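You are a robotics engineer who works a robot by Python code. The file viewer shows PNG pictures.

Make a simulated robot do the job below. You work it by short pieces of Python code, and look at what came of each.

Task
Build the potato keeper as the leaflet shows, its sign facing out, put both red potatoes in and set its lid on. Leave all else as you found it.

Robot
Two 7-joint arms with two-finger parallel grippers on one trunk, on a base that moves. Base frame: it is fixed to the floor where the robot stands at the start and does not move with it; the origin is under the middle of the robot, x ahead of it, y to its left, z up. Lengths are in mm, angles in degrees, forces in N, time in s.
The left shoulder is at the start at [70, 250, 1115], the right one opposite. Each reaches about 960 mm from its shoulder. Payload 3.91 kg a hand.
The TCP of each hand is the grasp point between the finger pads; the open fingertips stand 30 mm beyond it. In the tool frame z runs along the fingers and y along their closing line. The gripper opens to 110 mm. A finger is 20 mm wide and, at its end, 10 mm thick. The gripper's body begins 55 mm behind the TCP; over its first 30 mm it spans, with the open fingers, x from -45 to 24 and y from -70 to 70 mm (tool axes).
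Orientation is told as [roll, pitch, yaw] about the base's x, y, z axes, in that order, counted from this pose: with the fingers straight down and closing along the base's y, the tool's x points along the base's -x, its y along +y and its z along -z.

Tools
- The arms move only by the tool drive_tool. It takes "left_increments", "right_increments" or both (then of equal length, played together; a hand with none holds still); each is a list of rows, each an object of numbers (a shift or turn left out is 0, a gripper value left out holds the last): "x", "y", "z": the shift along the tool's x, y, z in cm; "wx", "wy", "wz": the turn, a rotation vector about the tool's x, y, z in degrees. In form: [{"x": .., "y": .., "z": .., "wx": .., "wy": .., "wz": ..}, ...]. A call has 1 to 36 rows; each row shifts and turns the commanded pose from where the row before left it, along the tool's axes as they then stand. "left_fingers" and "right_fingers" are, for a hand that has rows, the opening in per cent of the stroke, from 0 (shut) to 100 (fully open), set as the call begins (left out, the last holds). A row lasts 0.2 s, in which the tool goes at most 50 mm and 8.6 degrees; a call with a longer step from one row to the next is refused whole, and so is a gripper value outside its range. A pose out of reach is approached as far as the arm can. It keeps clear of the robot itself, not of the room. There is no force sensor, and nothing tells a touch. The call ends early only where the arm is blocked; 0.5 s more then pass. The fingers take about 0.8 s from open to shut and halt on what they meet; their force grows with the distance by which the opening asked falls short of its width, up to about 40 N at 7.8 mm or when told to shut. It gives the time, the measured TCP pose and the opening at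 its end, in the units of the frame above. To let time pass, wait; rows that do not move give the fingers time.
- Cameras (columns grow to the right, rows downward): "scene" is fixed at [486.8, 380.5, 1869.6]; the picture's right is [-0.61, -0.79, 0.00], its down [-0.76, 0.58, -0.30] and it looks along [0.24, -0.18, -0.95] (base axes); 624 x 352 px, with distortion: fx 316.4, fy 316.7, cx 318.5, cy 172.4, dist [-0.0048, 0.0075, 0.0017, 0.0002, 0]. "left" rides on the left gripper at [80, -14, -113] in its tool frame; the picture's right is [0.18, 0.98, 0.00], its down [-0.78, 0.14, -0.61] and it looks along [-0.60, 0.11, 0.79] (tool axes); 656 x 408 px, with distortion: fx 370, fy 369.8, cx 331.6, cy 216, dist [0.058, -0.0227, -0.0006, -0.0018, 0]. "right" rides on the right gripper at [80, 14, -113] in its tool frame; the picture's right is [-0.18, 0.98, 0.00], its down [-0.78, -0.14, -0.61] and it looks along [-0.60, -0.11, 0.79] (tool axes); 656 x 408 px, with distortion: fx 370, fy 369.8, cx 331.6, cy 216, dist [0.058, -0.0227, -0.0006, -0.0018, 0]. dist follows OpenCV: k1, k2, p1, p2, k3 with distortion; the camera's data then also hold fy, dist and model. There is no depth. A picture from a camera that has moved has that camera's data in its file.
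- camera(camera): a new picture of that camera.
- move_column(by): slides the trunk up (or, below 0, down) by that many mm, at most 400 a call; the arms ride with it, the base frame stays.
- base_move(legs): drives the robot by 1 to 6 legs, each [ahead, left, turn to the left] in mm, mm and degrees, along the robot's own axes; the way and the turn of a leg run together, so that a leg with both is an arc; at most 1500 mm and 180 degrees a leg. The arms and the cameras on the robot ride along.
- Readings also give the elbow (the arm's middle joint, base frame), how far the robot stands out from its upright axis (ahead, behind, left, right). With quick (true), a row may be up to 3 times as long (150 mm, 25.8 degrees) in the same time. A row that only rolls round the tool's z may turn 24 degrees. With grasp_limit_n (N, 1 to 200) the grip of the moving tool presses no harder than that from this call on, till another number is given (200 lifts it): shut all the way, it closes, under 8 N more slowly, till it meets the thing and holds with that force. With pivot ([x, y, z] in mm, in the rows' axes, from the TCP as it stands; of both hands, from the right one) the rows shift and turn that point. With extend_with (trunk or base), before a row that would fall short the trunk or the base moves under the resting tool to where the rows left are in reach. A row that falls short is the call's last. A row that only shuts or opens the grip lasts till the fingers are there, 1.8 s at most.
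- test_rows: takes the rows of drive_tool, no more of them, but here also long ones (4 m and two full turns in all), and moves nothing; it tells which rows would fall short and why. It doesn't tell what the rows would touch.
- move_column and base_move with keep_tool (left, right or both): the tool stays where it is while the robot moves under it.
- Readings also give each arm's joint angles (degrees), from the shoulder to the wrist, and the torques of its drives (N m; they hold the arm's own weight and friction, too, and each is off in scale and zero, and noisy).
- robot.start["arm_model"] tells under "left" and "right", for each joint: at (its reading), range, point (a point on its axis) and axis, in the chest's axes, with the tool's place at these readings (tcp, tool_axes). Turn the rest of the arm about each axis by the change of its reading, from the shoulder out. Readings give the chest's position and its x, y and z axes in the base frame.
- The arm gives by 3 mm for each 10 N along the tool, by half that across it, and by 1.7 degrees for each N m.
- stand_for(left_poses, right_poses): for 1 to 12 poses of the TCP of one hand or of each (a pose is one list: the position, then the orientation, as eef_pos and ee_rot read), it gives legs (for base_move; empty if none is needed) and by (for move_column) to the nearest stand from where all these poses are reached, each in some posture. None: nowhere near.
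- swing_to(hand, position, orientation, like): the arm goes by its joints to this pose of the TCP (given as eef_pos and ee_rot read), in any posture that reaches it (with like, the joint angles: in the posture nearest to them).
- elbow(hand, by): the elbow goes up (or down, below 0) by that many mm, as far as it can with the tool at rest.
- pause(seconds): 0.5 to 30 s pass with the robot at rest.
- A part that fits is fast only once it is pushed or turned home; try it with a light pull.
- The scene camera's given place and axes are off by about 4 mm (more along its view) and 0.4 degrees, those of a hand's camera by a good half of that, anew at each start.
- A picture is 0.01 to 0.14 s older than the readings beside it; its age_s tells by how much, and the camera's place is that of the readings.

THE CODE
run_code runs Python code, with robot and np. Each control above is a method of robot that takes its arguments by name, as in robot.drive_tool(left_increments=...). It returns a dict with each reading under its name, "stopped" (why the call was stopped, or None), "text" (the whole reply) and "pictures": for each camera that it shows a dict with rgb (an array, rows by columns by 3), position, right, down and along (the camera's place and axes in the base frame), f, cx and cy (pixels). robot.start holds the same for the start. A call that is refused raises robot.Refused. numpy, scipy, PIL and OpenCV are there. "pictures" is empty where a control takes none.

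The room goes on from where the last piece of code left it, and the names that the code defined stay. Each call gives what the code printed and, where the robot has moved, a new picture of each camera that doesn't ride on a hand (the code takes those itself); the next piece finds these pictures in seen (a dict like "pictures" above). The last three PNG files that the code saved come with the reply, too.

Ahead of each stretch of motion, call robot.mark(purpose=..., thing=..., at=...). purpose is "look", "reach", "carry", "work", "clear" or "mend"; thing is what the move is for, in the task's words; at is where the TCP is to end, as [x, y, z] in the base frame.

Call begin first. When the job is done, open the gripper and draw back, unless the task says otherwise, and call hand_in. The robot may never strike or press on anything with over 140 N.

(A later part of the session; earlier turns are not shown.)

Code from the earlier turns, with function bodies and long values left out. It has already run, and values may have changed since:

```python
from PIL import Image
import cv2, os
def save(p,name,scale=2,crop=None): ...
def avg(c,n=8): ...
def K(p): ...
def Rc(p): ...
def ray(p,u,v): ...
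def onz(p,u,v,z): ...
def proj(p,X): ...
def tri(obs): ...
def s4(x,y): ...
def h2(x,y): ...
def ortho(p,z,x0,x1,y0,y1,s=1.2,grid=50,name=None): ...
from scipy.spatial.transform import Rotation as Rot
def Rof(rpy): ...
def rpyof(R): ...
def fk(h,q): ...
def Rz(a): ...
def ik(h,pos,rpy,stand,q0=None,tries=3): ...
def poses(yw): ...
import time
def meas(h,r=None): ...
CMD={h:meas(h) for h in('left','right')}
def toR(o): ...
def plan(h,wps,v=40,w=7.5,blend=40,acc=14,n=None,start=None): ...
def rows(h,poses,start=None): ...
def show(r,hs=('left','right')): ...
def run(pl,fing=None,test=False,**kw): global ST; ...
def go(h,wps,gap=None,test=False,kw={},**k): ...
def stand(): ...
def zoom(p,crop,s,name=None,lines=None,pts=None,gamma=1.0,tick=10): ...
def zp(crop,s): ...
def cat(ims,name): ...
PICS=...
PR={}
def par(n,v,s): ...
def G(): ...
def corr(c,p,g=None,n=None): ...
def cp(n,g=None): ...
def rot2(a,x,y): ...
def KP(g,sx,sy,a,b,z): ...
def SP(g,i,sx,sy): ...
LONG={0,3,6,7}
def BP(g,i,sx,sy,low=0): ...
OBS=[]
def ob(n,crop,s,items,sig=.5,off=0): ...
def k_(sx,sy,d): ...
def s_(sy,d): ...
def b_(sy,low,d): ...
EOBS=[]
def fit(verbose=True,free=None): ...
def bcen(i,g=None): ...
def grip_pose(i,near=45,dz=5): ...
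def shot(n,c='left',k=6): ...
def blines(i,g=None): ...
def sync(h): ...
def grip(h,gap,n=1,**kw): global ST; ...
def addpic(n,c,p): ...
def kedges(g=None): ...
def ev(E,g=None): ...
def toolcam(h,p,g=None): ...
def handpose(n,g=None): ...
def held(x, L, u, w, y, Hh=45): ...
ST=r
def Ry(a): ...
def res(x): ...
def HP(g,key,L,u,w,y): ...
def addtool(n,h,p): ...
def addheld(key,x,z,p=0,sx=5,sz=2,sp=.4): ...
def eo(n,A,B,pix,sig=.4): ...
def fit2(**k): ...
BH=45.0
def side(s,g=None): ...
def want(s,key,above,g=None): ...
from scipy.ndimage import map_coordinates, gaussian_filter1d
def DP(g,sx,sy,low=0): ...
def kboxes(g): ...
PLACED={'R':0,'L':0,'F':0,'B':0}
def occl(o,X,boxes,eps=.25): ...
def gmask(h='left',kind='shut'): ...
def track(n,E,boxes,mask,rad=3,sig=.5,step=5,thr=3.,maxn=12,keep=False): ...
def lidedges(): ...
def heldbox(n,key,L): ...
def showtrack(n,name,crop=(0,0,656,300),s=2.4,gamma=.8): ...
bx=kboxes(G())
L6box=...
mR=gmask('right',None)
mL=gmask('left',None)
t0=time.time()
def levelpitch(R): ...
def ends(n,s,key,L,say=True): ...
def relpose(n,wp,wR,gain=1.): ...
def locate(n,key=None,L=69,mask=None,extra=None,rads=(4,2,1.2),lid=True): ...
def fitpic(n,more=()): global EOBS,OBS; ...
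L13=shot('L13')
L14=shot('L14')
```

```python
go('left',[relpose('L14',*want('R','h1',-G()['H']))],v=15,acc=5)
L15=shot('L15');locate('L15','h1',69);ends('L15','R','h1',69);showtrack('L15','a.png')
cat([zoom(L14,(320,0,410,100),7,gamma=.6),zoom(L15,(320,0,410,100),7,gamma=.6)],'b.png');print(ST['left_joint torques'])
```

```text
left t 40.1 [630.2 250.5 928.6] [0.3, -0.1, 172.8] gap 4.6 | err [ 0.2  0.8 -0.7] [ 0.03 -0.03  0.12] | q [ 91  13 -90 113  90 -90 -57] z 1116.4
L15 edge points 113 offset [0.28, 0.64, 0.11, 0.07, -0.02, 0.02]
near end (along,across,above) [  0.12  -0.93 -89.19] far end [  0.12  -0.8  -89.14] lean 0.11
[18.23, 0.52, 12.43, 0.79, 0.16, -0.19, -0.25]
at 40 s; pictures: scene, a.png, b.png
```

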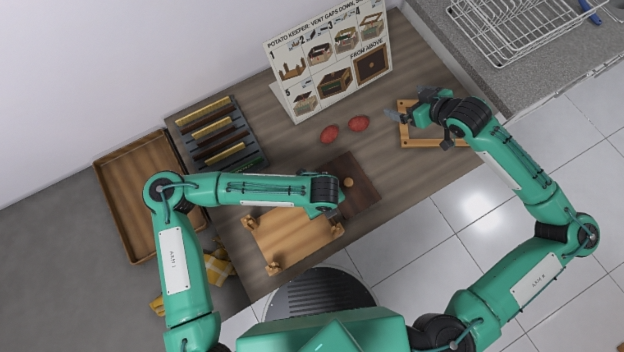

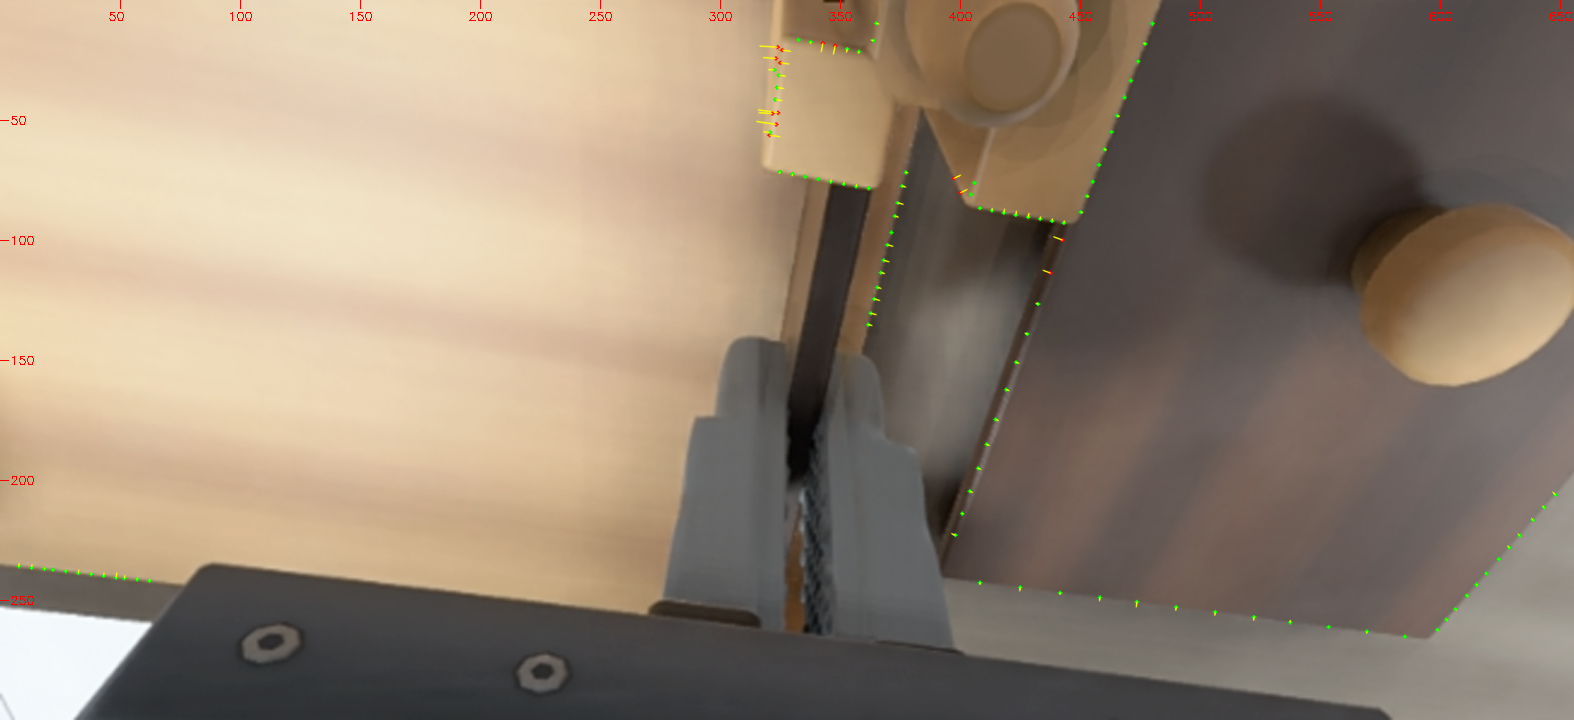

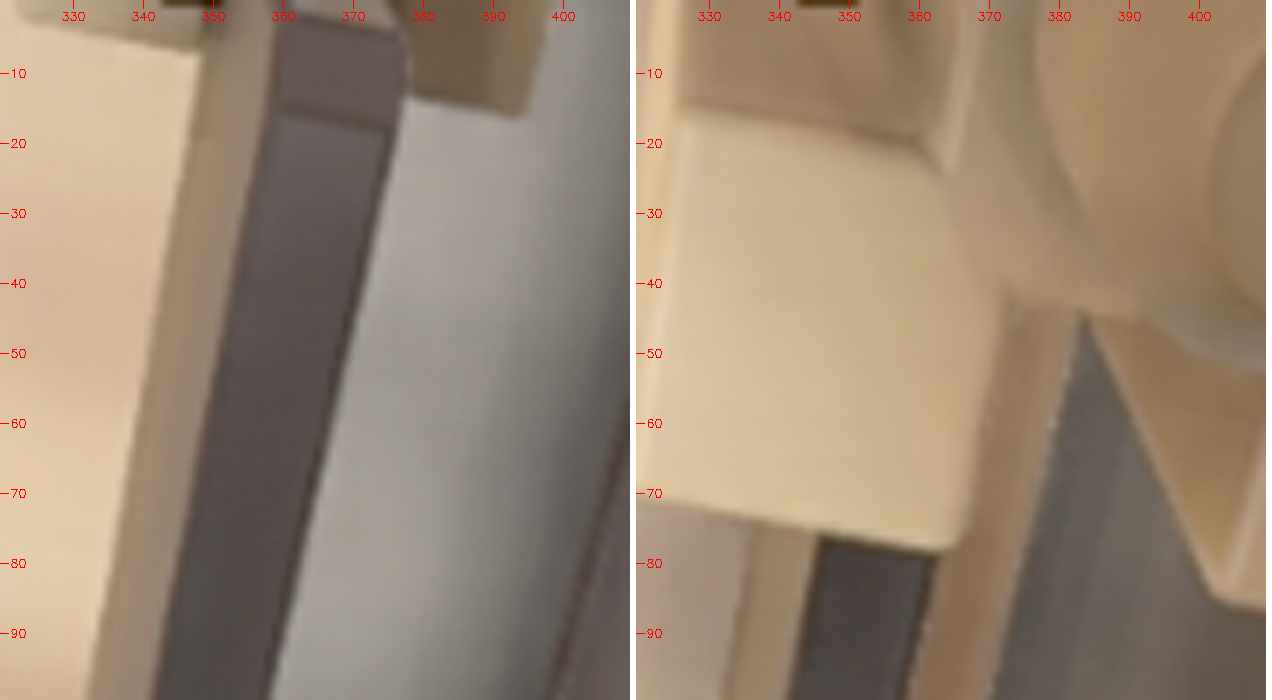

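```python
def grip_pose(i,dz=2.5):
    g=G();return bcen(i)+[0,0,dz],Rof([0,0,g['rw']+(g[f'bw{i}'] if 0 else 0)-90])
def letgo_and_reach(i,name,up=75,hov=62):
    p0,R0_=CMD['left']
    robot.mark(purpose='clear',thing='slat',at=(p0+[0,0,up]).round().tolist())
    grip('left',22)
    gp,gR=grip_pose(i)
    robot.mark(purpose='reach',thing=name,at=gp.round().tolist())
    go('left',[(np.r_[p0[:2],1062],R0_),(gp+[0,0,hov+45],gR),(gp+[0,0,hov],gR,20)],blend=28,v=42,w=8)
PLACED['R']=1
letgo_and_reach(4,'short dark slat')
L16=shot('L16')
def redges(ids):
    E=[]
    for i in range(8):
        for sy in(-1,1): E.append(((SP,(i,-1,sy)),(SP,(i,1,sy))))
        for sx in(-1,1): E.append(((SP,(i,sx,-1)),(SP,(i,sx,1))))
    for i in ids:
        for sx in(-1,1): E.append(((BP,(i,sx,-1)),(BP,(i,sx,1))))
        E.append(((BP,(i,-1,-1)),(BP,(i,1,-1))))
        E.append(((BP,(i,-1,1)),(BP,(i,1,1))))
        E.append(((BP,(i,-1,1,1)),(BP,(i,1,1,1))))
    return E
def rboxes(ids):
    g=G();B=[]
    for i in ids:
        L=g['Ll'] if i in LONG else g['Ls'];c=bcen(i)
        B.append((c,Rz(g['rw']),np.array([-g['bt']/2,-L,-45]),np.array([g['bt']/2,L,-3.])))
        B.append((c,Rz(g['rw']),np.array([-g['bt']/2,-L+3,-45]),np.array([g['bt']/2,L-3,0.])))
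    return B
INRACK=[0,2,3,4,5,6,7]
zoom(cp('L16'),(0,0,656,300),2.4,'a.png',lines=ev(redges(INRACK)),tick=50,gamma=.7);
```

```text
left t 40.7 [629.6 249.6 927.4] [0.3, -0.1, 172.9] gap 21.7 | err [-0.4 -0.1 -1.9] [ 0.03 -0.03  0.22] | q [ 91  13 -90 113  90 -90 -57] z 1116.2
left t 44.9 [1044.7  380.3  974. ] [0.0, 0.3, -98.5] gap 21.7 | err [ 1.7  0.1 -1.8] [ 0.3  -0.04 -0.16] | q [ 94  36 -90  72  92 -94 -33] z 1117.5
at 45 s; pictures: scene, a.png
```

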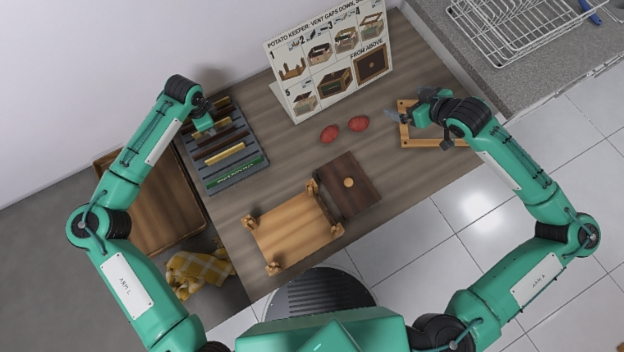

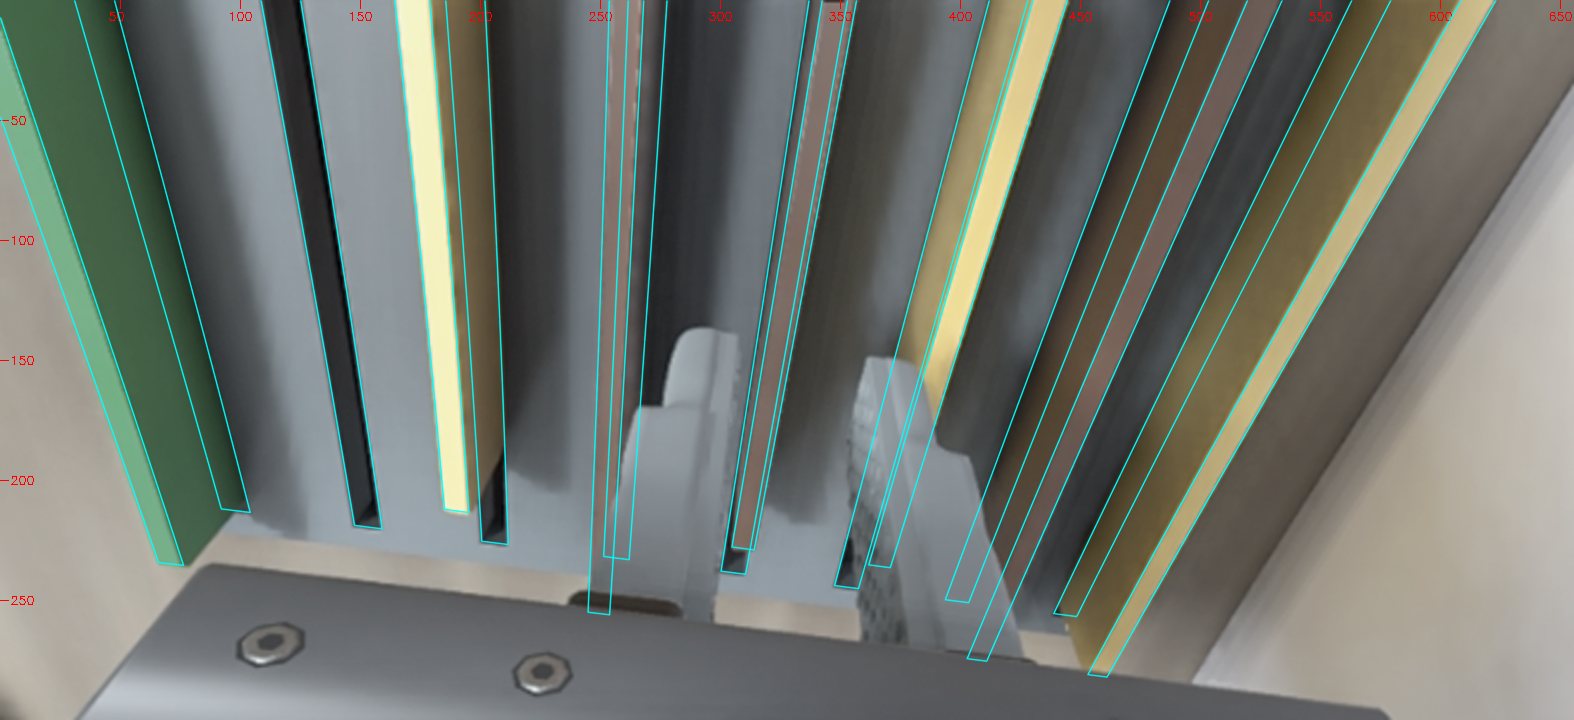

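```python
def locr(n,kind='22',skip=None,rads=(4,2,1.2),key=None,L=69):
    for j in range(3): PR[f'{n}p{j}'][2]=1.5;PR[f'{n}r{j}'][2]=.12
    ids=[i for i in INRACK if i!=skip]
    for rad in rads:
        k=track(n,redges(ids),rboxes(ids)+(heldbox(n,key,L) if key else []),gmask('left',kind),rad,sig=.6,thr=4,maxn=8);fitpic(n)
    g=G();print(n,'edge points',k,'offset',[round(float(g[f'{n}{a}{j}']),2) for a in'pr' for j in range(3)])
def atslat(n,i):
    g=G();hp,hR=handpose(n);L=g['Ll'] if i in LONG else g['Ls']
    e=[hR.T@(BP(g,i,0,sy)-hp) for sy in(1,-1)]
    s=[hR.T@(SP(g,i,0,sy)-hp) for sy in(1,-1)]
    print('slat top ends in tool',e[0].round(2),e[1].round(2),'slot y',s[0][1].round(2),s[1][1].round(2));return e
locr('L16')
L3ids=list(range(8));print(track('L3',redges(L3ids),rboxes(L3ids),gmask('left','22'),1.2,sig=.6,thr=4,maxn=8),track('L2',redges(L3ids),rboxes(L3ids),mL,1.2,sig=.6,thr=4,maxn=8))
fit2();atslat('L16',4);showtrack('L16','a.png')
gp,gR=grip_pose(4)
tp,tR=relpose('L16',gp,gR)
go('left',[(tp+[0,0,38],tR),(tp,tR,16)],blend=8,v=24)
L17=shot('L17');locr('L17');atslat('L17',4);showtrack('L17','b.png');
```

```text
L16 edge points 184 offset [-0.18, 0.05, -0.28, 0.14, 0.08, 0.01]
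205 258
zt=862.76±1.28, kx=639.28±0.45, ky=356.45±0.43, kw=-7.21±0.09, A=89.58±0.18, B=119.63±0.23, tb=13.62±0.32, H=90.76±0.26, pw=27.46±0.07, go=9.85±0.05, gw=7.67±0.06, gd=6.69±0.06, ph=15.34±0.38, pa=13.92±0.16, rx=900.38±0.46, ry=401.65±0.55, rw=-8.36±0.10, rp=36.07±0.09, sl=101.99±0.23, sw=7.84±0.07, rh=17.58±0.66, bz=48.61±0.64, bt=5.82±0.04, Ll=98.56±0.24, Ls=68.68±0.18, ch=3.06±0.07, cv=2.88±0.15, bx0=0.14±0.10, by0=-0.20±0.18, bw0=-0.00±0.07, bx1=0.15±0.09, by1=-0.68±0.16, bw1=-0.01±0.07, bx2=0.05±0.09, by2=-0.39±0.16, bw2=-0.02±0.08, bx3=-0.04±0.10, by3=-0.31±0.18, bw3=-0.02±0.07, bx4=0.02±0.10, by4=-0.58±0.16, bw4=-0.11±0.08, bx5=0.00±0.12, by5=-0.57±0.17, bw5=0.01±0.09, bx6=0.06±0.14, by6=-0.65±0.20, bw6=-0.12±0.08, bx7=-0.06±0.17, by7=-1.00±0.24, bw7=-0.10±0.09, scenep0=-0.36±2.78, scener0=0.04±0.19, scenep1=-3.63±3.23, scener1=0.15±0.16, scenep2=3.78±2.25, scener2=0.16±0.13, leftp0=-0.18±0.21, leftr0=0.18±0.05, leftp1=0.84±0.87, leftr1=-0.08±0.07, leftp2=-2.45±0.93, leftr2=0.31±0.08, rightp0=2.40±1.01, rightr0=-0.06±0.10, rightp1=1.70±1.03, rightr1=-0.19±0.10, rightp2=2.26±1.19, rightr2=0.14±0.11, h1x=-3.97±0.63, h1z=6.47±1.45, h1p=0.08±0.12, h0x=-26.81±0.76, h0z=2.16±1.45, h0p=0.06±0.39, lx=649.87±0.64, ly=132.91±0.68, lw=-6.75±0.11, la=96.08±0.23, lb=67.37±0.20, lz=10.89±0.50, lt=5.00±3.00, kh=22.48±1.19
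L0 12 rms 0.57 max 1.6 [-0.02, -0.97, 0.58, 0.07, 0.16, -0.0]
L0e 158 rms 0.37 max 1.2 
L1 8 rms 0.41 max 0.9 [-0.04, -0.11, -0.23, 0.0, -0.0, 0.0]
L11t 4 rms 0.33 max 0.7 [0.0, 0.0, -0.0, 0.0, -0.0, 0.0]
L11te 10 rms 0.34 max 0.8 
L12 4 rms 0.91 max 1.9 [0.56, 0.43, -0.43, -0.02, -0.04, 0.07]
L12e 120 rms 0.17 max 0.5 
L13e 90 rms 0.15 max 0.4 
L14e 82 rms 0.22 max 0.8 
L15e 113 rms 0.34 max 1.3 
L16e 184 rms 0.36 max 0.9 
L2 71 rms 0.38 max 1.8 [0.5, -0.53, 0.51, -0.07, 0.02, 0.04]
L2e 258 rms 0.33 max 1.2 
L3 31 rms 0.34 max 0.7 [-0.56, -0.27, -0.3, -0.01, 0.0, 0.0]
L3e 205 rms 0.33 max 1.1 
L4 12 rms 0.34 max 1.1 [1.2, 0.39, -0.74, 0.0, 0.02, 0.06]
L5t 4 rms 0.21 max 0.4 [-0.0, -0.0, -0.0, 0.0, -0.0, -0.0]
L6 29 rms 0.38 max 1.2 [0.32, 0.96, 0.8, -0.06, 0.01, -0.0]
L6e 226 rms 0.23 max 0.9 
L8 6 rms 0.4 max 0.8 [-0.02, 0.11, -0.34, -0.02, 0.02, -0.05]
R0 3 rms 1.64 max 3.5 [-0.23, 0.11, 0.07, 0.01, -0.02, 0.0]
R1 34 rms 0.44 max 2.3 [0.79, 0.28, 0.42, -0.02, -0.02, 0.03]
R1e 186 rms 0.29 max 1.2 
S0 21 rms 0.21 max 0.5 

slat top ends in tool [63.96 -2.15 63.17] [-67.27  -1.95  62.63] slot y -2.35 -1.66
left t 46.4 [1040.8  379.5  915.2] [0.0, -0.3, -98.0] gap 21.7 | err [ 0.2  0.3 -0.2] [-0.04  0.13  0.14] | q [ 90  37 -91  73  90 -88 -31] z 1115.9
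L17 edge points 166 offset [0.12, -0.56, 0.7, 0.07, 0.03, 0.04]
slat top ends in tool [65.91  2.14  2.53] [-65.32   1.21   3.34] slot y 2.2 1.14
at 46 s; pictures: scene, a.png, b.png
```

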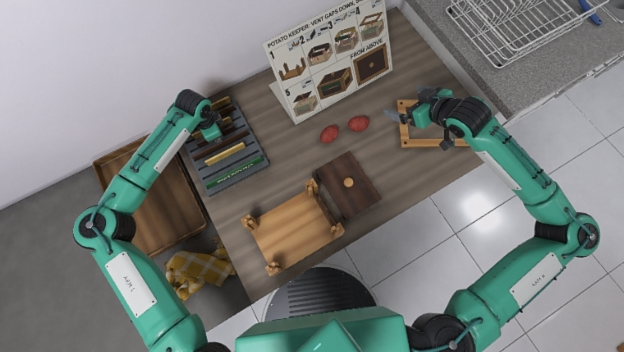

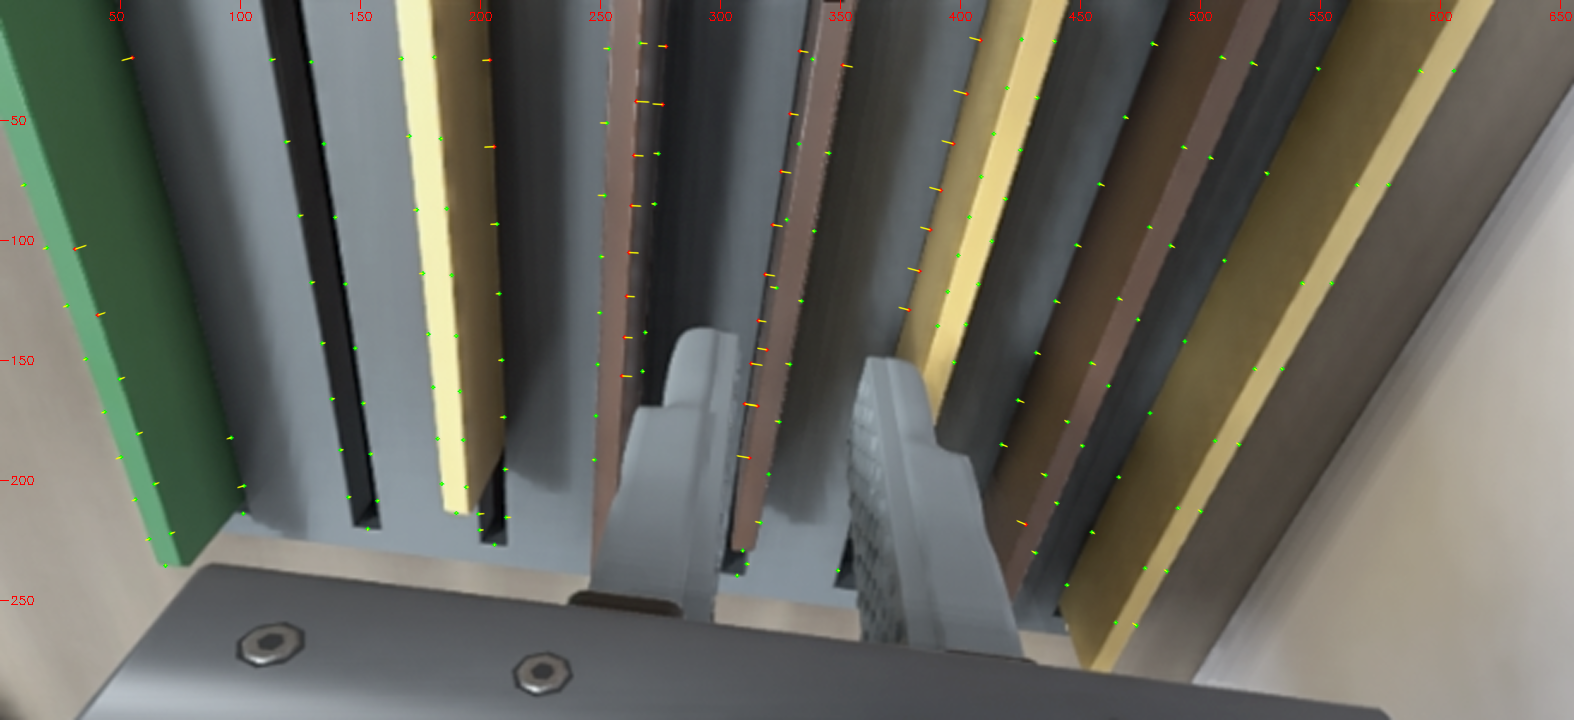

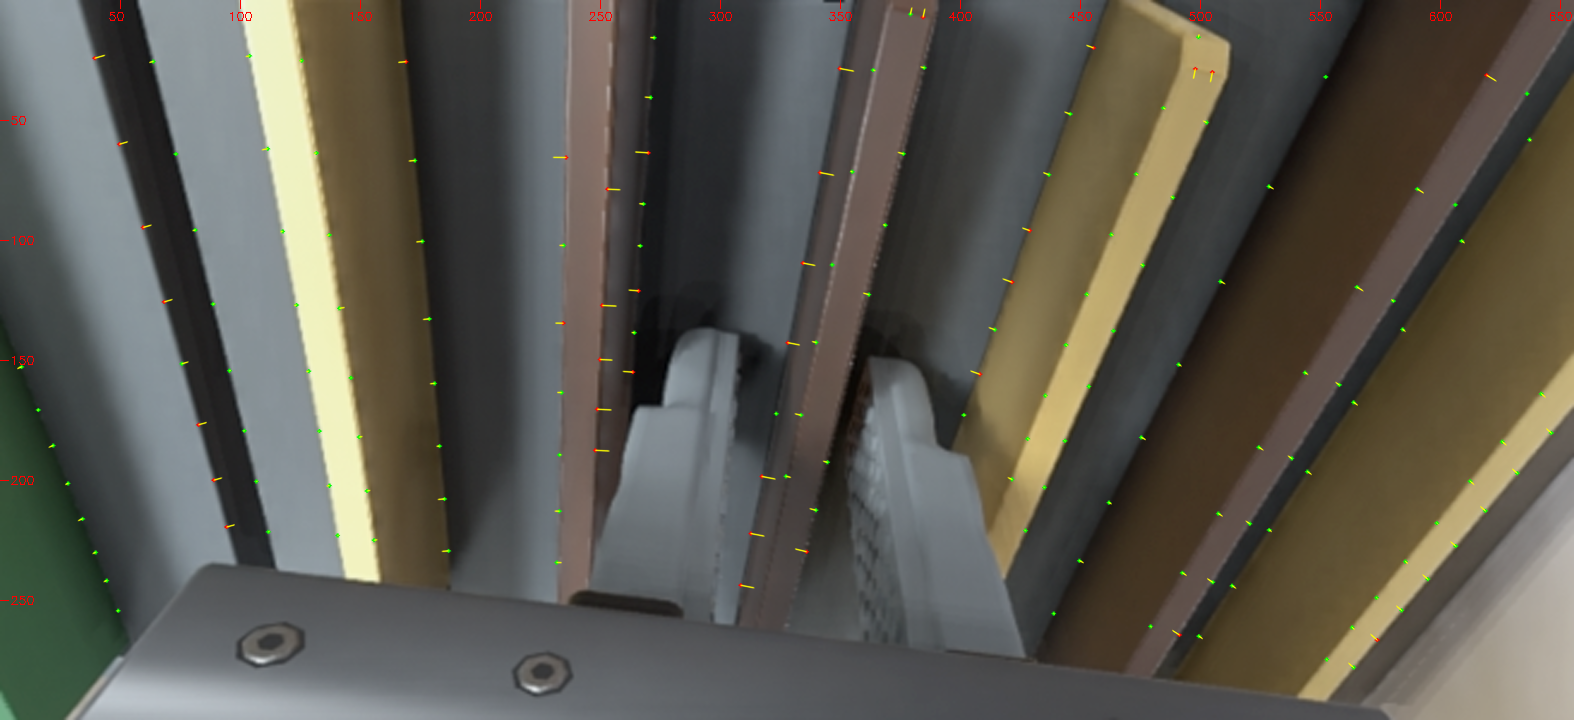

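```python
tp,tR=relpose('L17',*grip_pose(4,3))
run({'left':[(tp,tR)]},{'left':12})
L18=shot('L18');locr('L18');atslat('L18',4)
```

```text
left t 47.1 [1042.4  380.5  913.6] [0.2, 0.2, -98.6] gap 11.8 | err [ 0.1  1.3 -1.8] [ 0.07 -0.08 -0.16] | q [ 90  37 -92  73  90 -88 -32] z 1116.0
L18 edge points 163 offset [-0.43, 1.13, -1.33, 0.06, -0.02, 0.06]
slat top ends in tool [65.68 -0.2   3.28] [-65.55  -0.     3.02] slot y -0.55 0.15
at 47 s; pictures: scene
```

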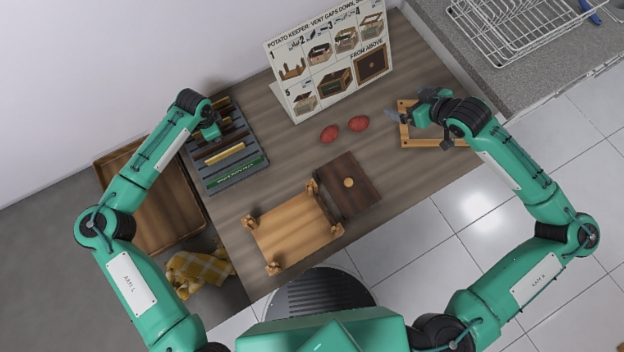

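```python
grip('left',0)
L19=shot('L19');locr('L19','shut',skip=4);e=atslat('L19',4)
robot.mark(purpose='carry',thing='short dark slat',at=(side('L')[0]-[0,0,42]).round().tolist())
p0,R0_=CMD['left']
go('left',[(p0+[0,0,24],R0_)],v=8,acc=3)
L20=shot('L20');locr('L20','shut',skip=4);atslat('L20',4)
cat([zoom(L19,(310,0,400,150),7,gamma=.6),zoom(L20,(310,0,400,150),7,gamma=.6)],'b.png')
```

```text
left t 47.7 [1042.4  380.3  913.7] [0.2, 0.2, -98.6] gap 4.8 | err [ 0.1  1.1 -1.7] [ 0.07 -0.08 -0.16] | q [ 90  37 -92  73  90 -88 -32] z 1116.0
L19 edge points 148 offset [-0.37, 1.04, -1.34, 0.07, -0.03, 0.04]
slat top ends in tool [65.9  -0.19  3.41] [-6.534e+01 -4.000e-02  3.040e+00] slot y -0.48 0.13
left t 48.9 [1041.2  380.2  938.1] [0.2, 0.2, -98.7] gap 4.8 | err [-1.1  1.  -1.3] [ 0.07 -0.08 -0.26] | q [ 92  37 -91  73  91 -91 -32] z 1116.0
L20 edge points 171 offset [0.25, 0.01, -0.09, 0.13, -0.06, -0.04]
slat top ends in tool [ 6.566e+01 -2.000e-02  2.730e+01] [-65.58   0.26  26.88] slot y -0.38 0.44
at 49 s; pictures: scene, b.png
```

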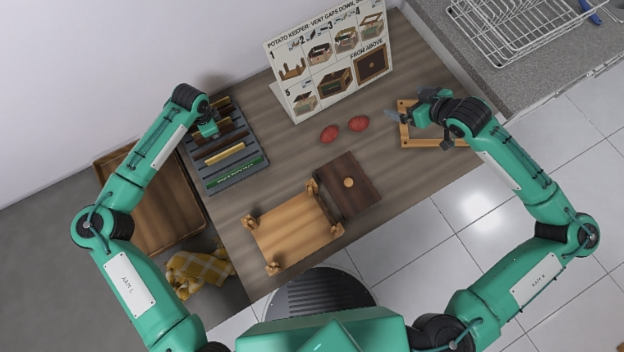

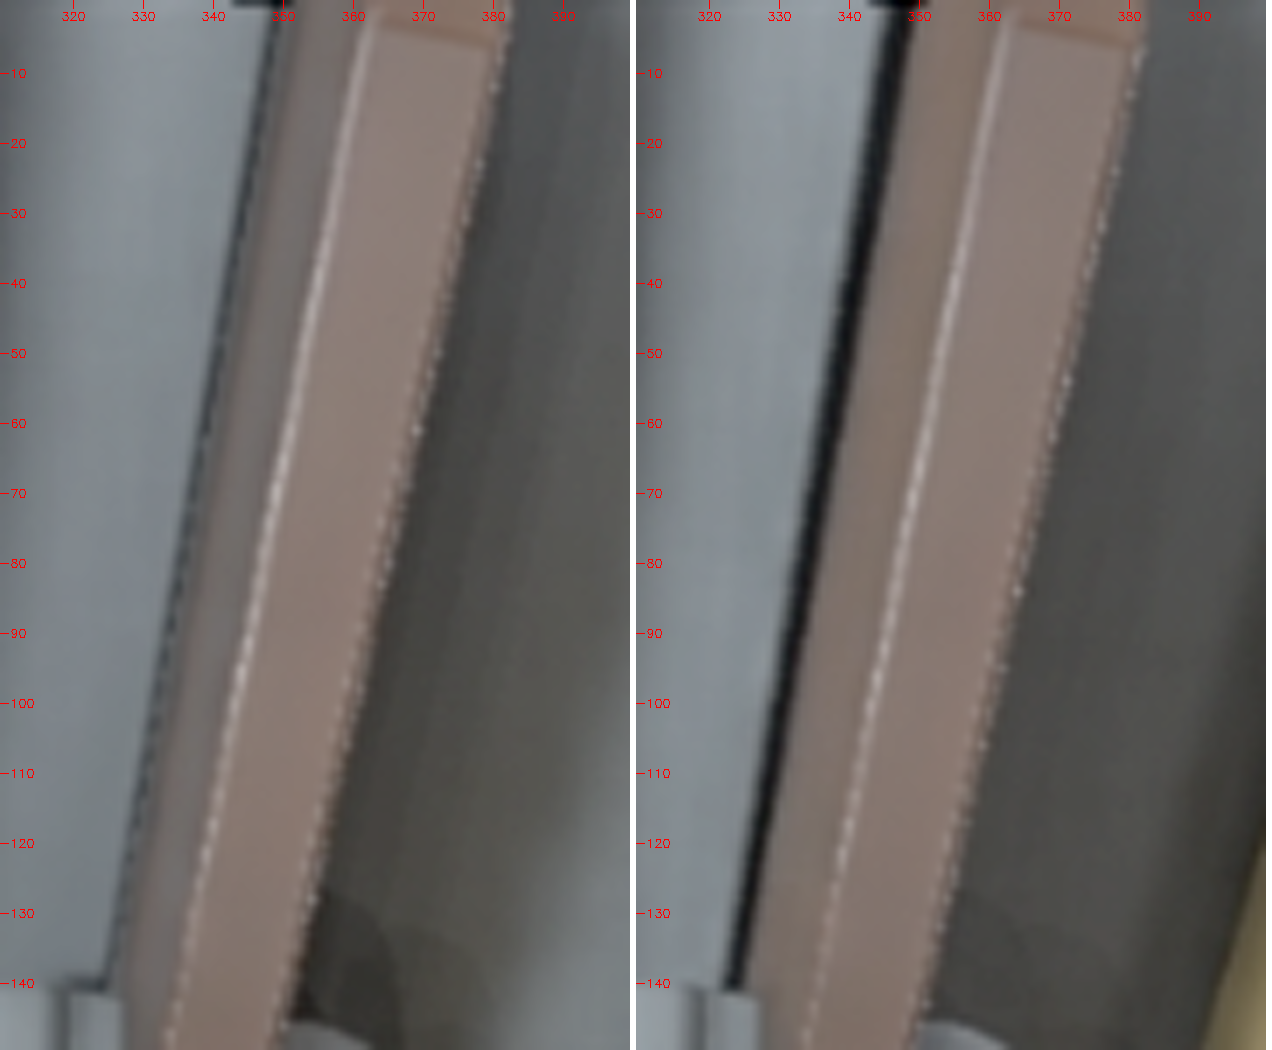

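```python
np.set_printoptions(suppress=True)
def setheld(key,e):
    L=(e[0][0]-e[1][0])/2
    addheld(key,(e[0][0]+e[1][0])/2,(e[0][2]+e[1][2])/2,-np.degrees((e[0][2]-e[1][2])/(2*L)),.4,.5,.12)
setheld('h2',e);g=G()
print(proj(toolcam('left',L20),[HP(g,'h2',69,65.6,0,-1),HP(g,'h2',69,65.6,0,1)]))
def carry(s,key,above=20,zc=1062):
    wp,wR=want(s,key,above);p0,R0_=CMD['left']
    go('left',[(np.r_[p0[:2],1030],R0_),(np.r_[wp[:2],zc+8],wR),(wp,wR,14)],blend=26,v=40,w=7.5)
carry('L','h2')
L21=shot('L21');locate('L21','h2',69,lid=False);ends('L21','L','h2',69);showtrack('L21','a.png')
cat([zoom(L20,(310,0,400,150),7,gamma=.6),zoom(L21,(310,0,400,150),7,gamma=.6)],'b.png')
```

```text
[[361.15238725   1.02566053]
 [381.53568392   5.18573236]]
left t 53.0 [ 651.6  463.2 1034.4] [0.0, 0.1, 172.8] gap 4.8 | err [-0.7  1.6 -1. ] [0.01 0.06 0.01] | q [ 99  44 -77 140 109 -97 -59] z 1118.6
L21 edge points 130 offset [-1.29, -0.01, 1.38, -0.03, -0.1, -0.07]
near end (along,across,above) [ 1.36 -3.53 18.61] far end [ 1.36 -3.74 19.06] lean -0.12
at 53 s; pictures: scene, a.png, b.png
```

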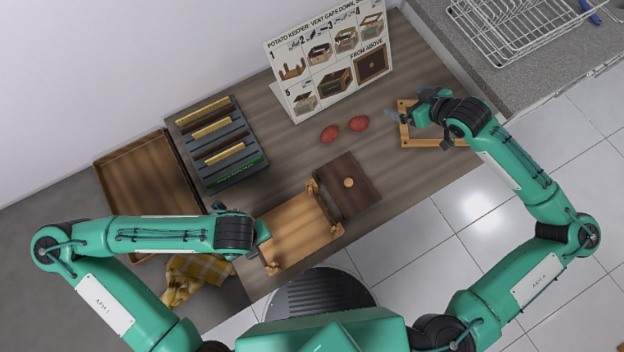

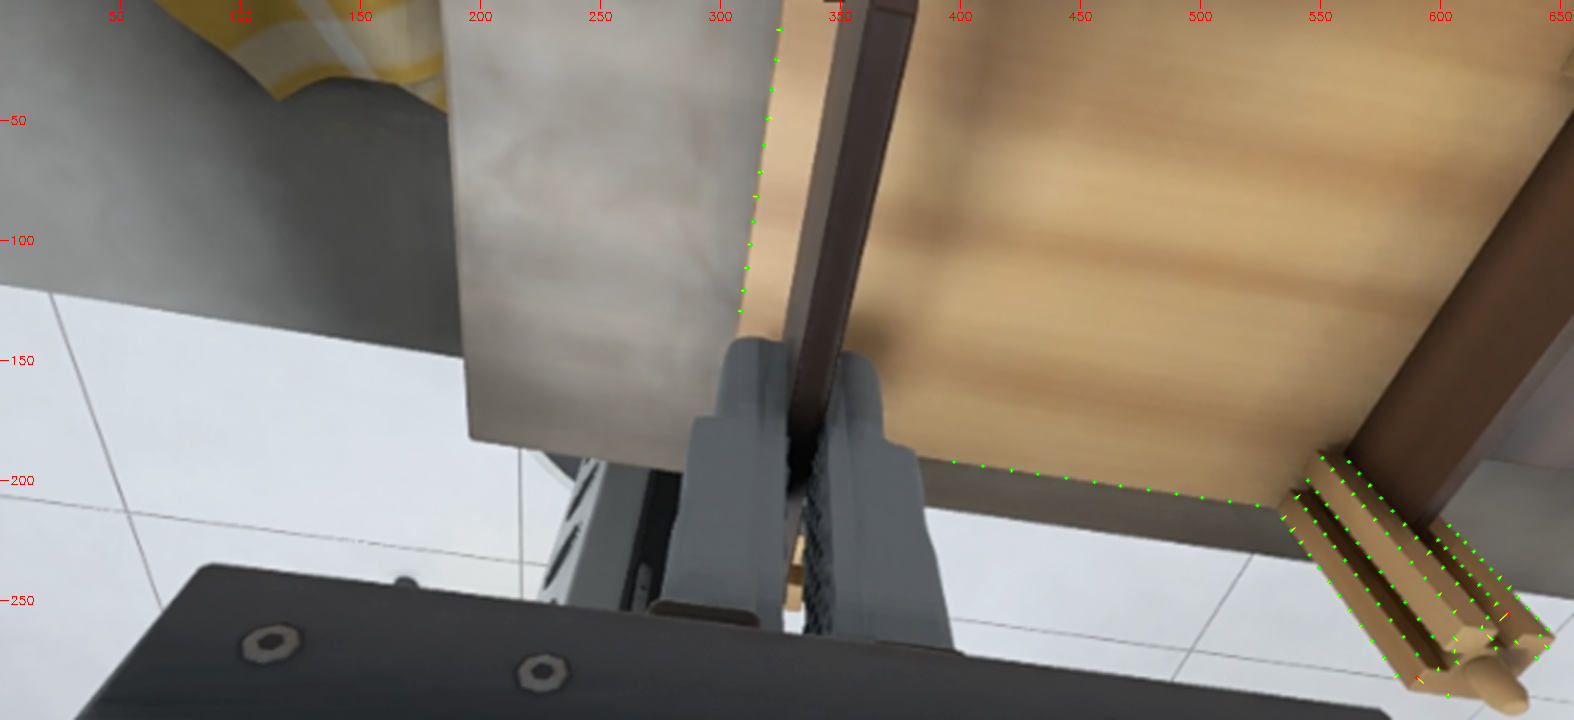

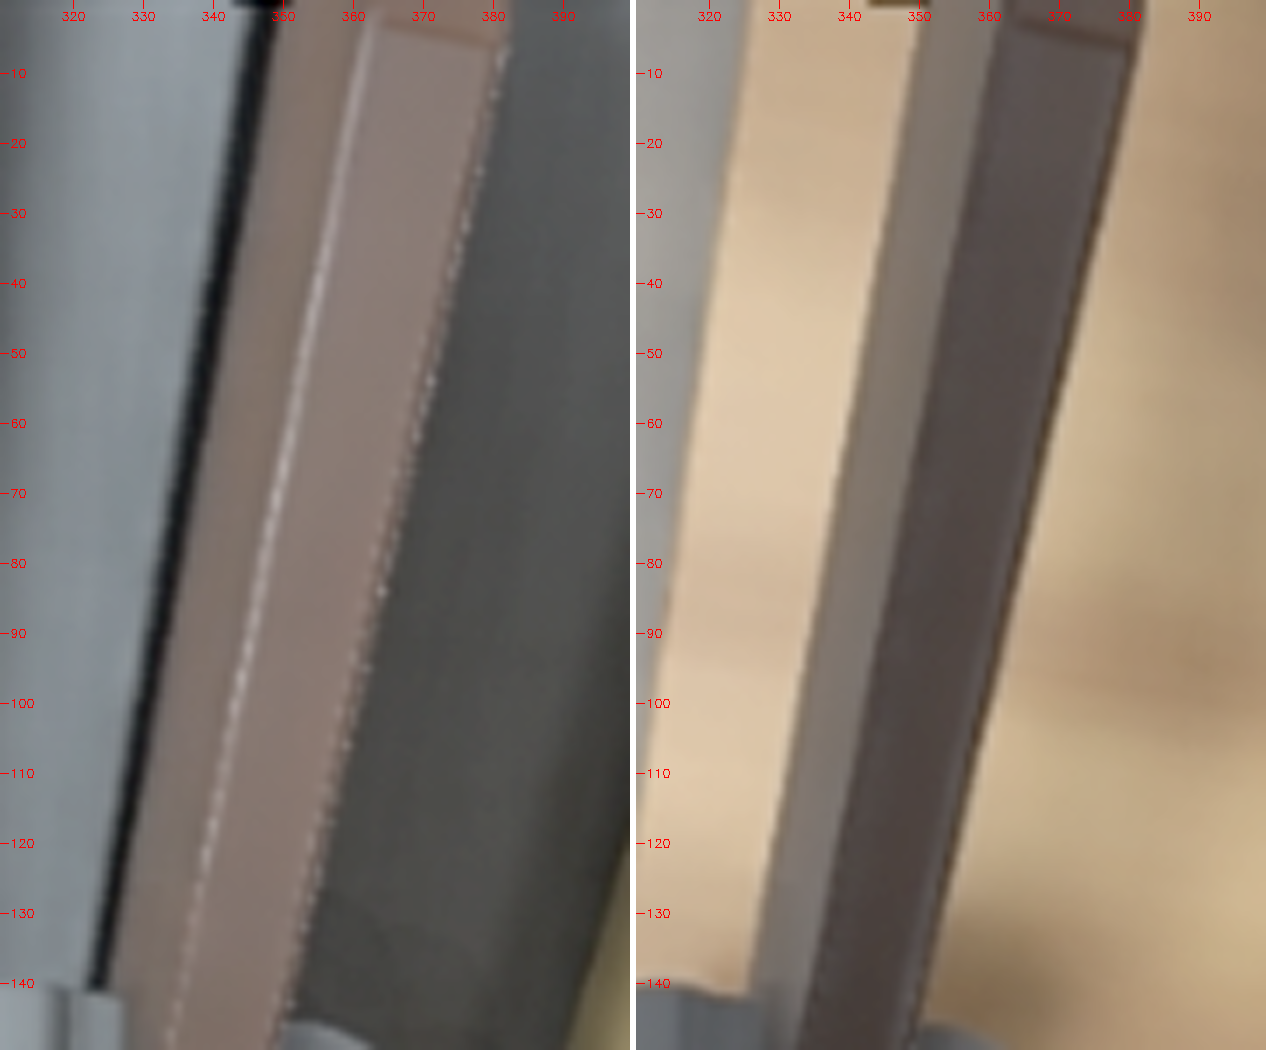

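```python
PR['h2x'][0]-=.3
go('left',[relpose('L21',*want('L','h2',3))],v=10)
L22=shot('L22');locate('L22','h2',69,lid=False);ends('L22','L','h2',69);showtrack('L22','a.png');
```

```text
left t 53.9 [ 650.   460.  1018.3] [0.0, 0.0, 172.7] gap 4.8 | err [-0.6  1.8 -1.2] [ 0.17  0.33 -0.17] | q [ 98  43 -79 140 106 -96 -58] z 1121.2
L22 edge points 128 offset [-0.59, 0.07, 0.5, 0.04, -0.03, 0.04]
near end (along,across,above) [0.09 1.66 2.88] far end [0.09 1.64 3.26] lean -0.04
at 54 s; pictures: scene, a.png
```

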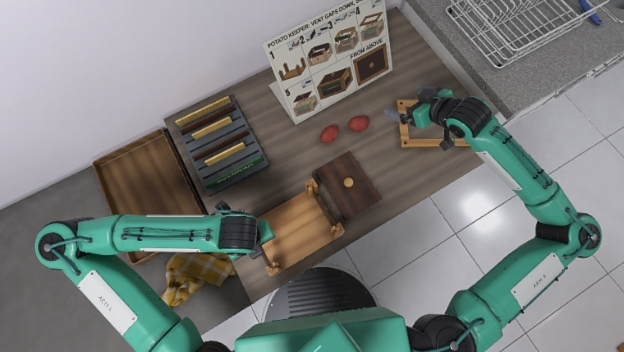

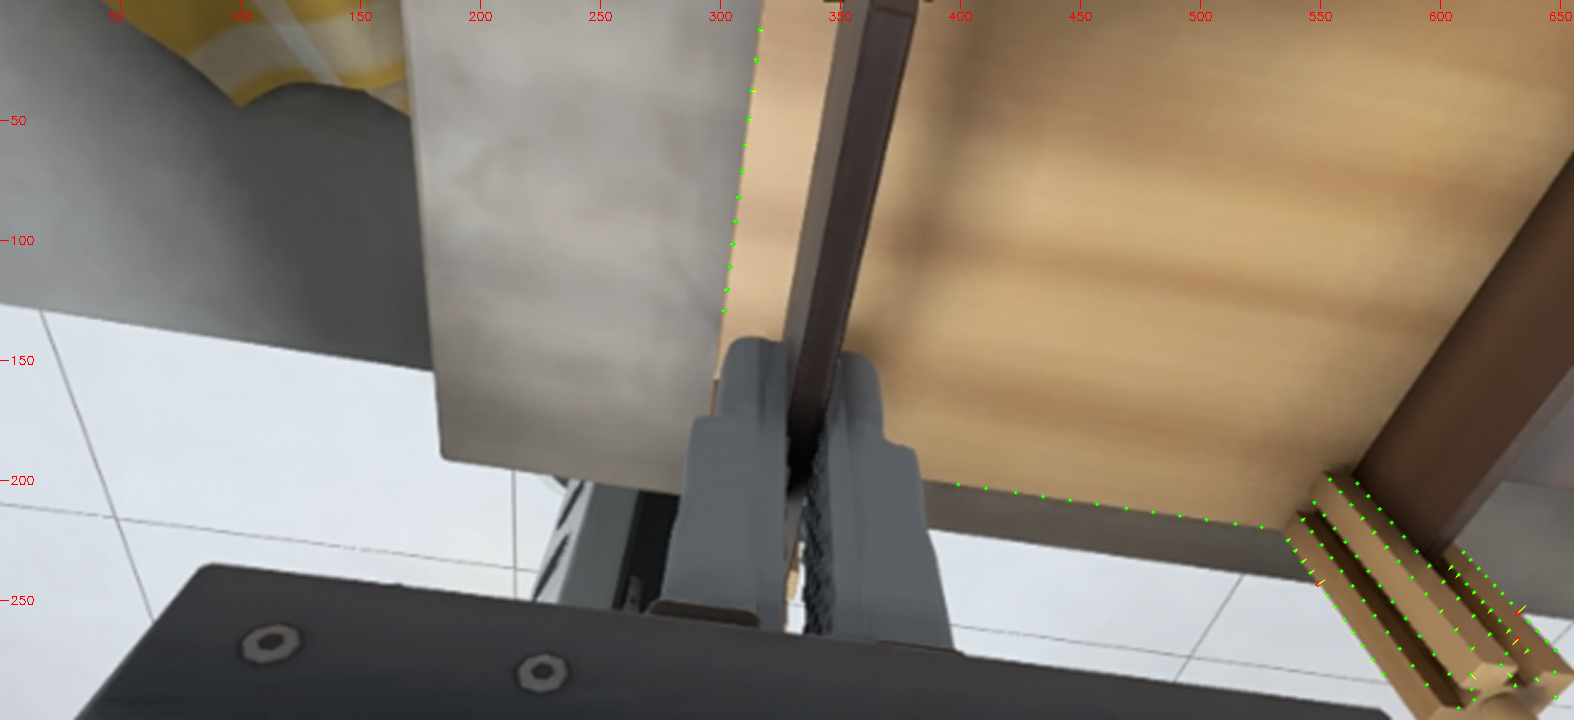

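```python
run({'left':[relpose('L22',*want('L','h2',1.8))]})
L23=shot('L23');locate('L23','h2',69,lid=False);ends('L23','L','h2',69);
```

```text
left t 54.5 [ 651.1  460.1 1017.2] [0.2, 0.5, 172.8] gap 4.8 | err [ 0.5  0.2 -1.1] [-0.03  0.01 -0.08] | q [ 98  44 -79 141 106 -96 -58] z 1121.2
L23 edge points 124 offset [-0.02, 0.05, -0.99, -0.0, -0.02, -0.02]
near end (along,across,above) [ 0.01 -0.31  1.94] far end [ 0.01 -0.31  1.45] lean 0.24
at 55 s; pictures: scene
```

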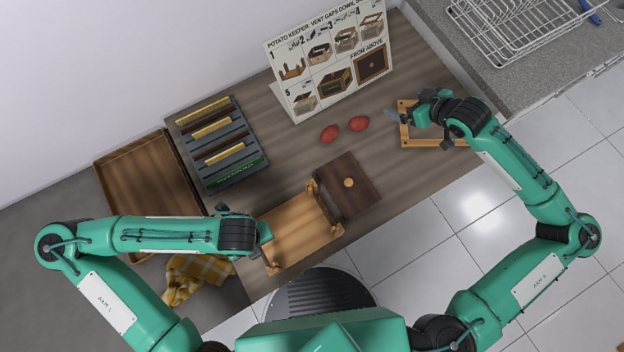

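```python
def relpose(n,wp,wR,gain=1.,rg=None):
    h=PICS[n][0];hp,hR=handpose(n);p,R=CMD[h];rg=gain if rg is None else rg
    dR=Rot.from_rotvec(Rot.from_matrix(wR@hR.T).as_rotvec()*rg).as_matrix()
    return p+(wp-hp)*[gain,gain,1],dR@R
go('left',[relpose('L23',*want('L','h2',-10),.5)],v=4)
L24=shot('L24');locate('L24','h2',69,lid=False);ends('L24','L','h2',69)
cat([zoom(L23,(310,0,400,150),7,gamma=.6),zoom(L24,(310,0,400,150),7,gamma=.6)],'b.png')
```

```text
left t 55.4 [ 651.2  460.3 1004.2] [0.0, 0.4, 172.7] gap 4.8 | err [ 0.5  0.7 -2.4] [ 0.04  0.   -0.18] | q [ 96  44 -80 141 104 -95 -58] z 1121.2
L24 edge points 122 offset [-0.85, 0.69, -0.01, -0.0, -0.01, -0.02]
near end (along,across,above) [-0.21  0.01 -9.59] far end [ -0.21  -0.08 -10.02] lean 0.06
at 55 s; pictures: scene, b.png
```

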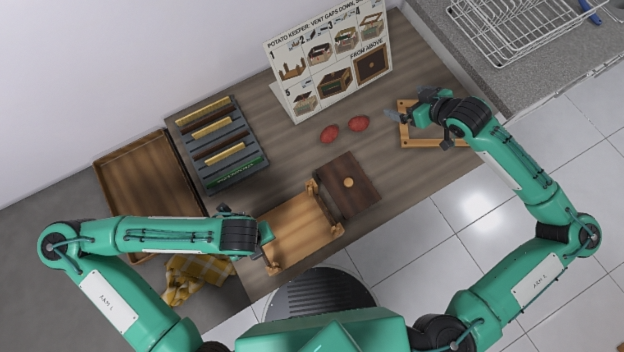

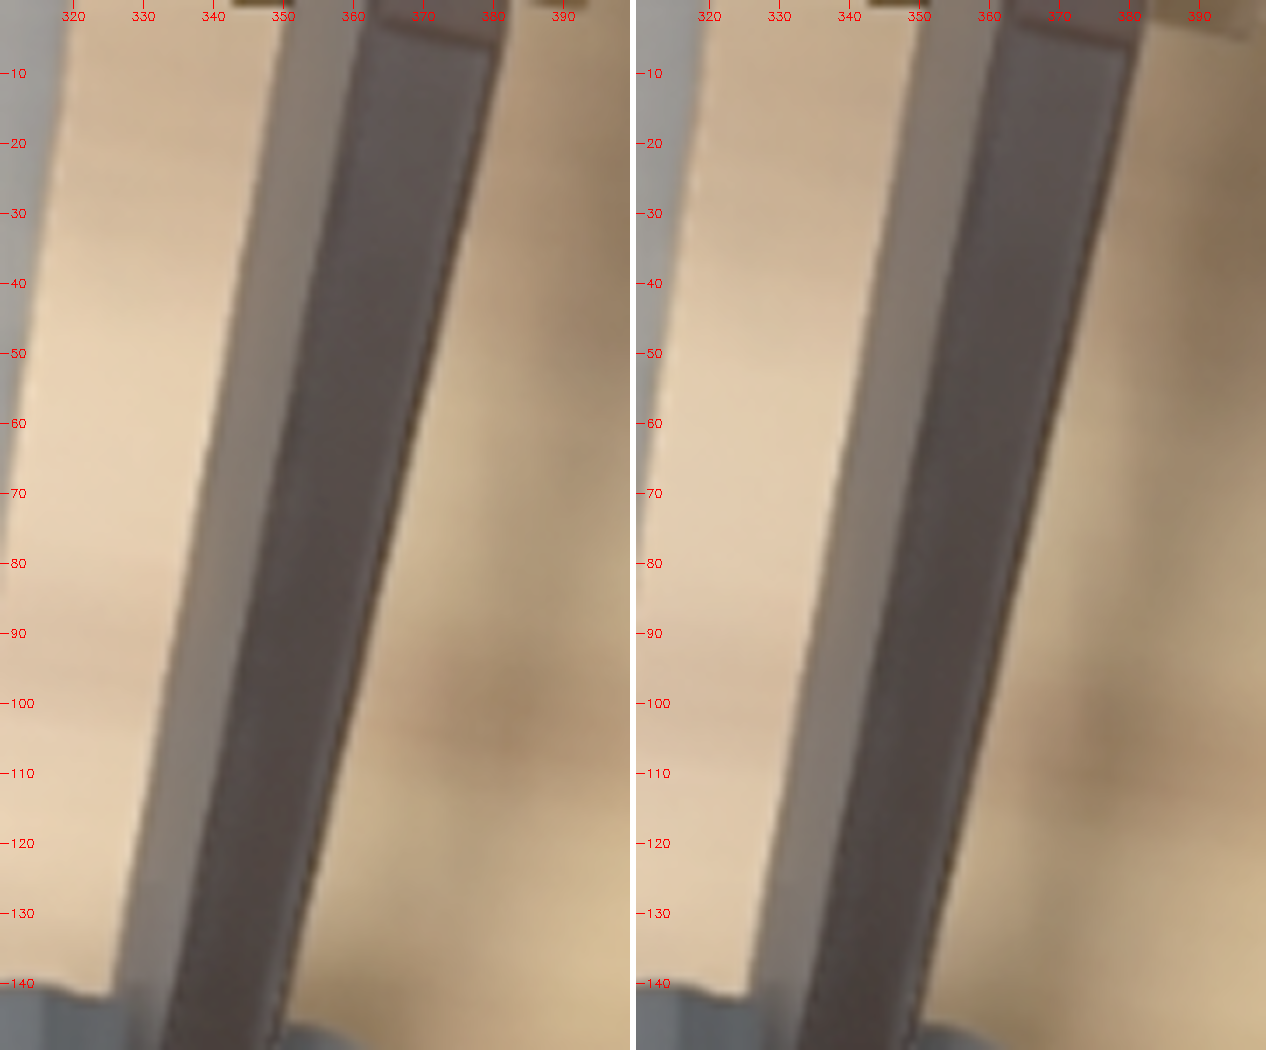

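```python
tp,tR=relpose('L24',*want('L','h2',-90.2),.5)
print(robot.test_rows(left_increments=rows('left',plan('left',[(tp,tR)],v=15,acc=5)))['text'])
go('left',[(tp,tR)],v=15,acc=5)
L25=shot('L25');locate('L25','h2',69,lid=False);ends('L25','L','h2',69);showtrack('L25','a.png');
```

```text
every row is in reach
left t 57.4 [650.7 460.4 924.7] [0.2, 0.5, 172.8] gap 4.8 | err [-0.2  0.8 -1.5] [-0.21 -0.16 -0.1 ] | q [ 88  44 -87 143  89 -92 -58] z 1114.8
L25 edge points 95 offset [-0.04, -0.44, 2.0, -0.01, -0.04, -0.05]
near end (along,across,above) [  0.14   0.36 -90.88] far end [  0.14   0.29 -91.48] lean 0.06
at 57 s; pictures: scene, a.png
```

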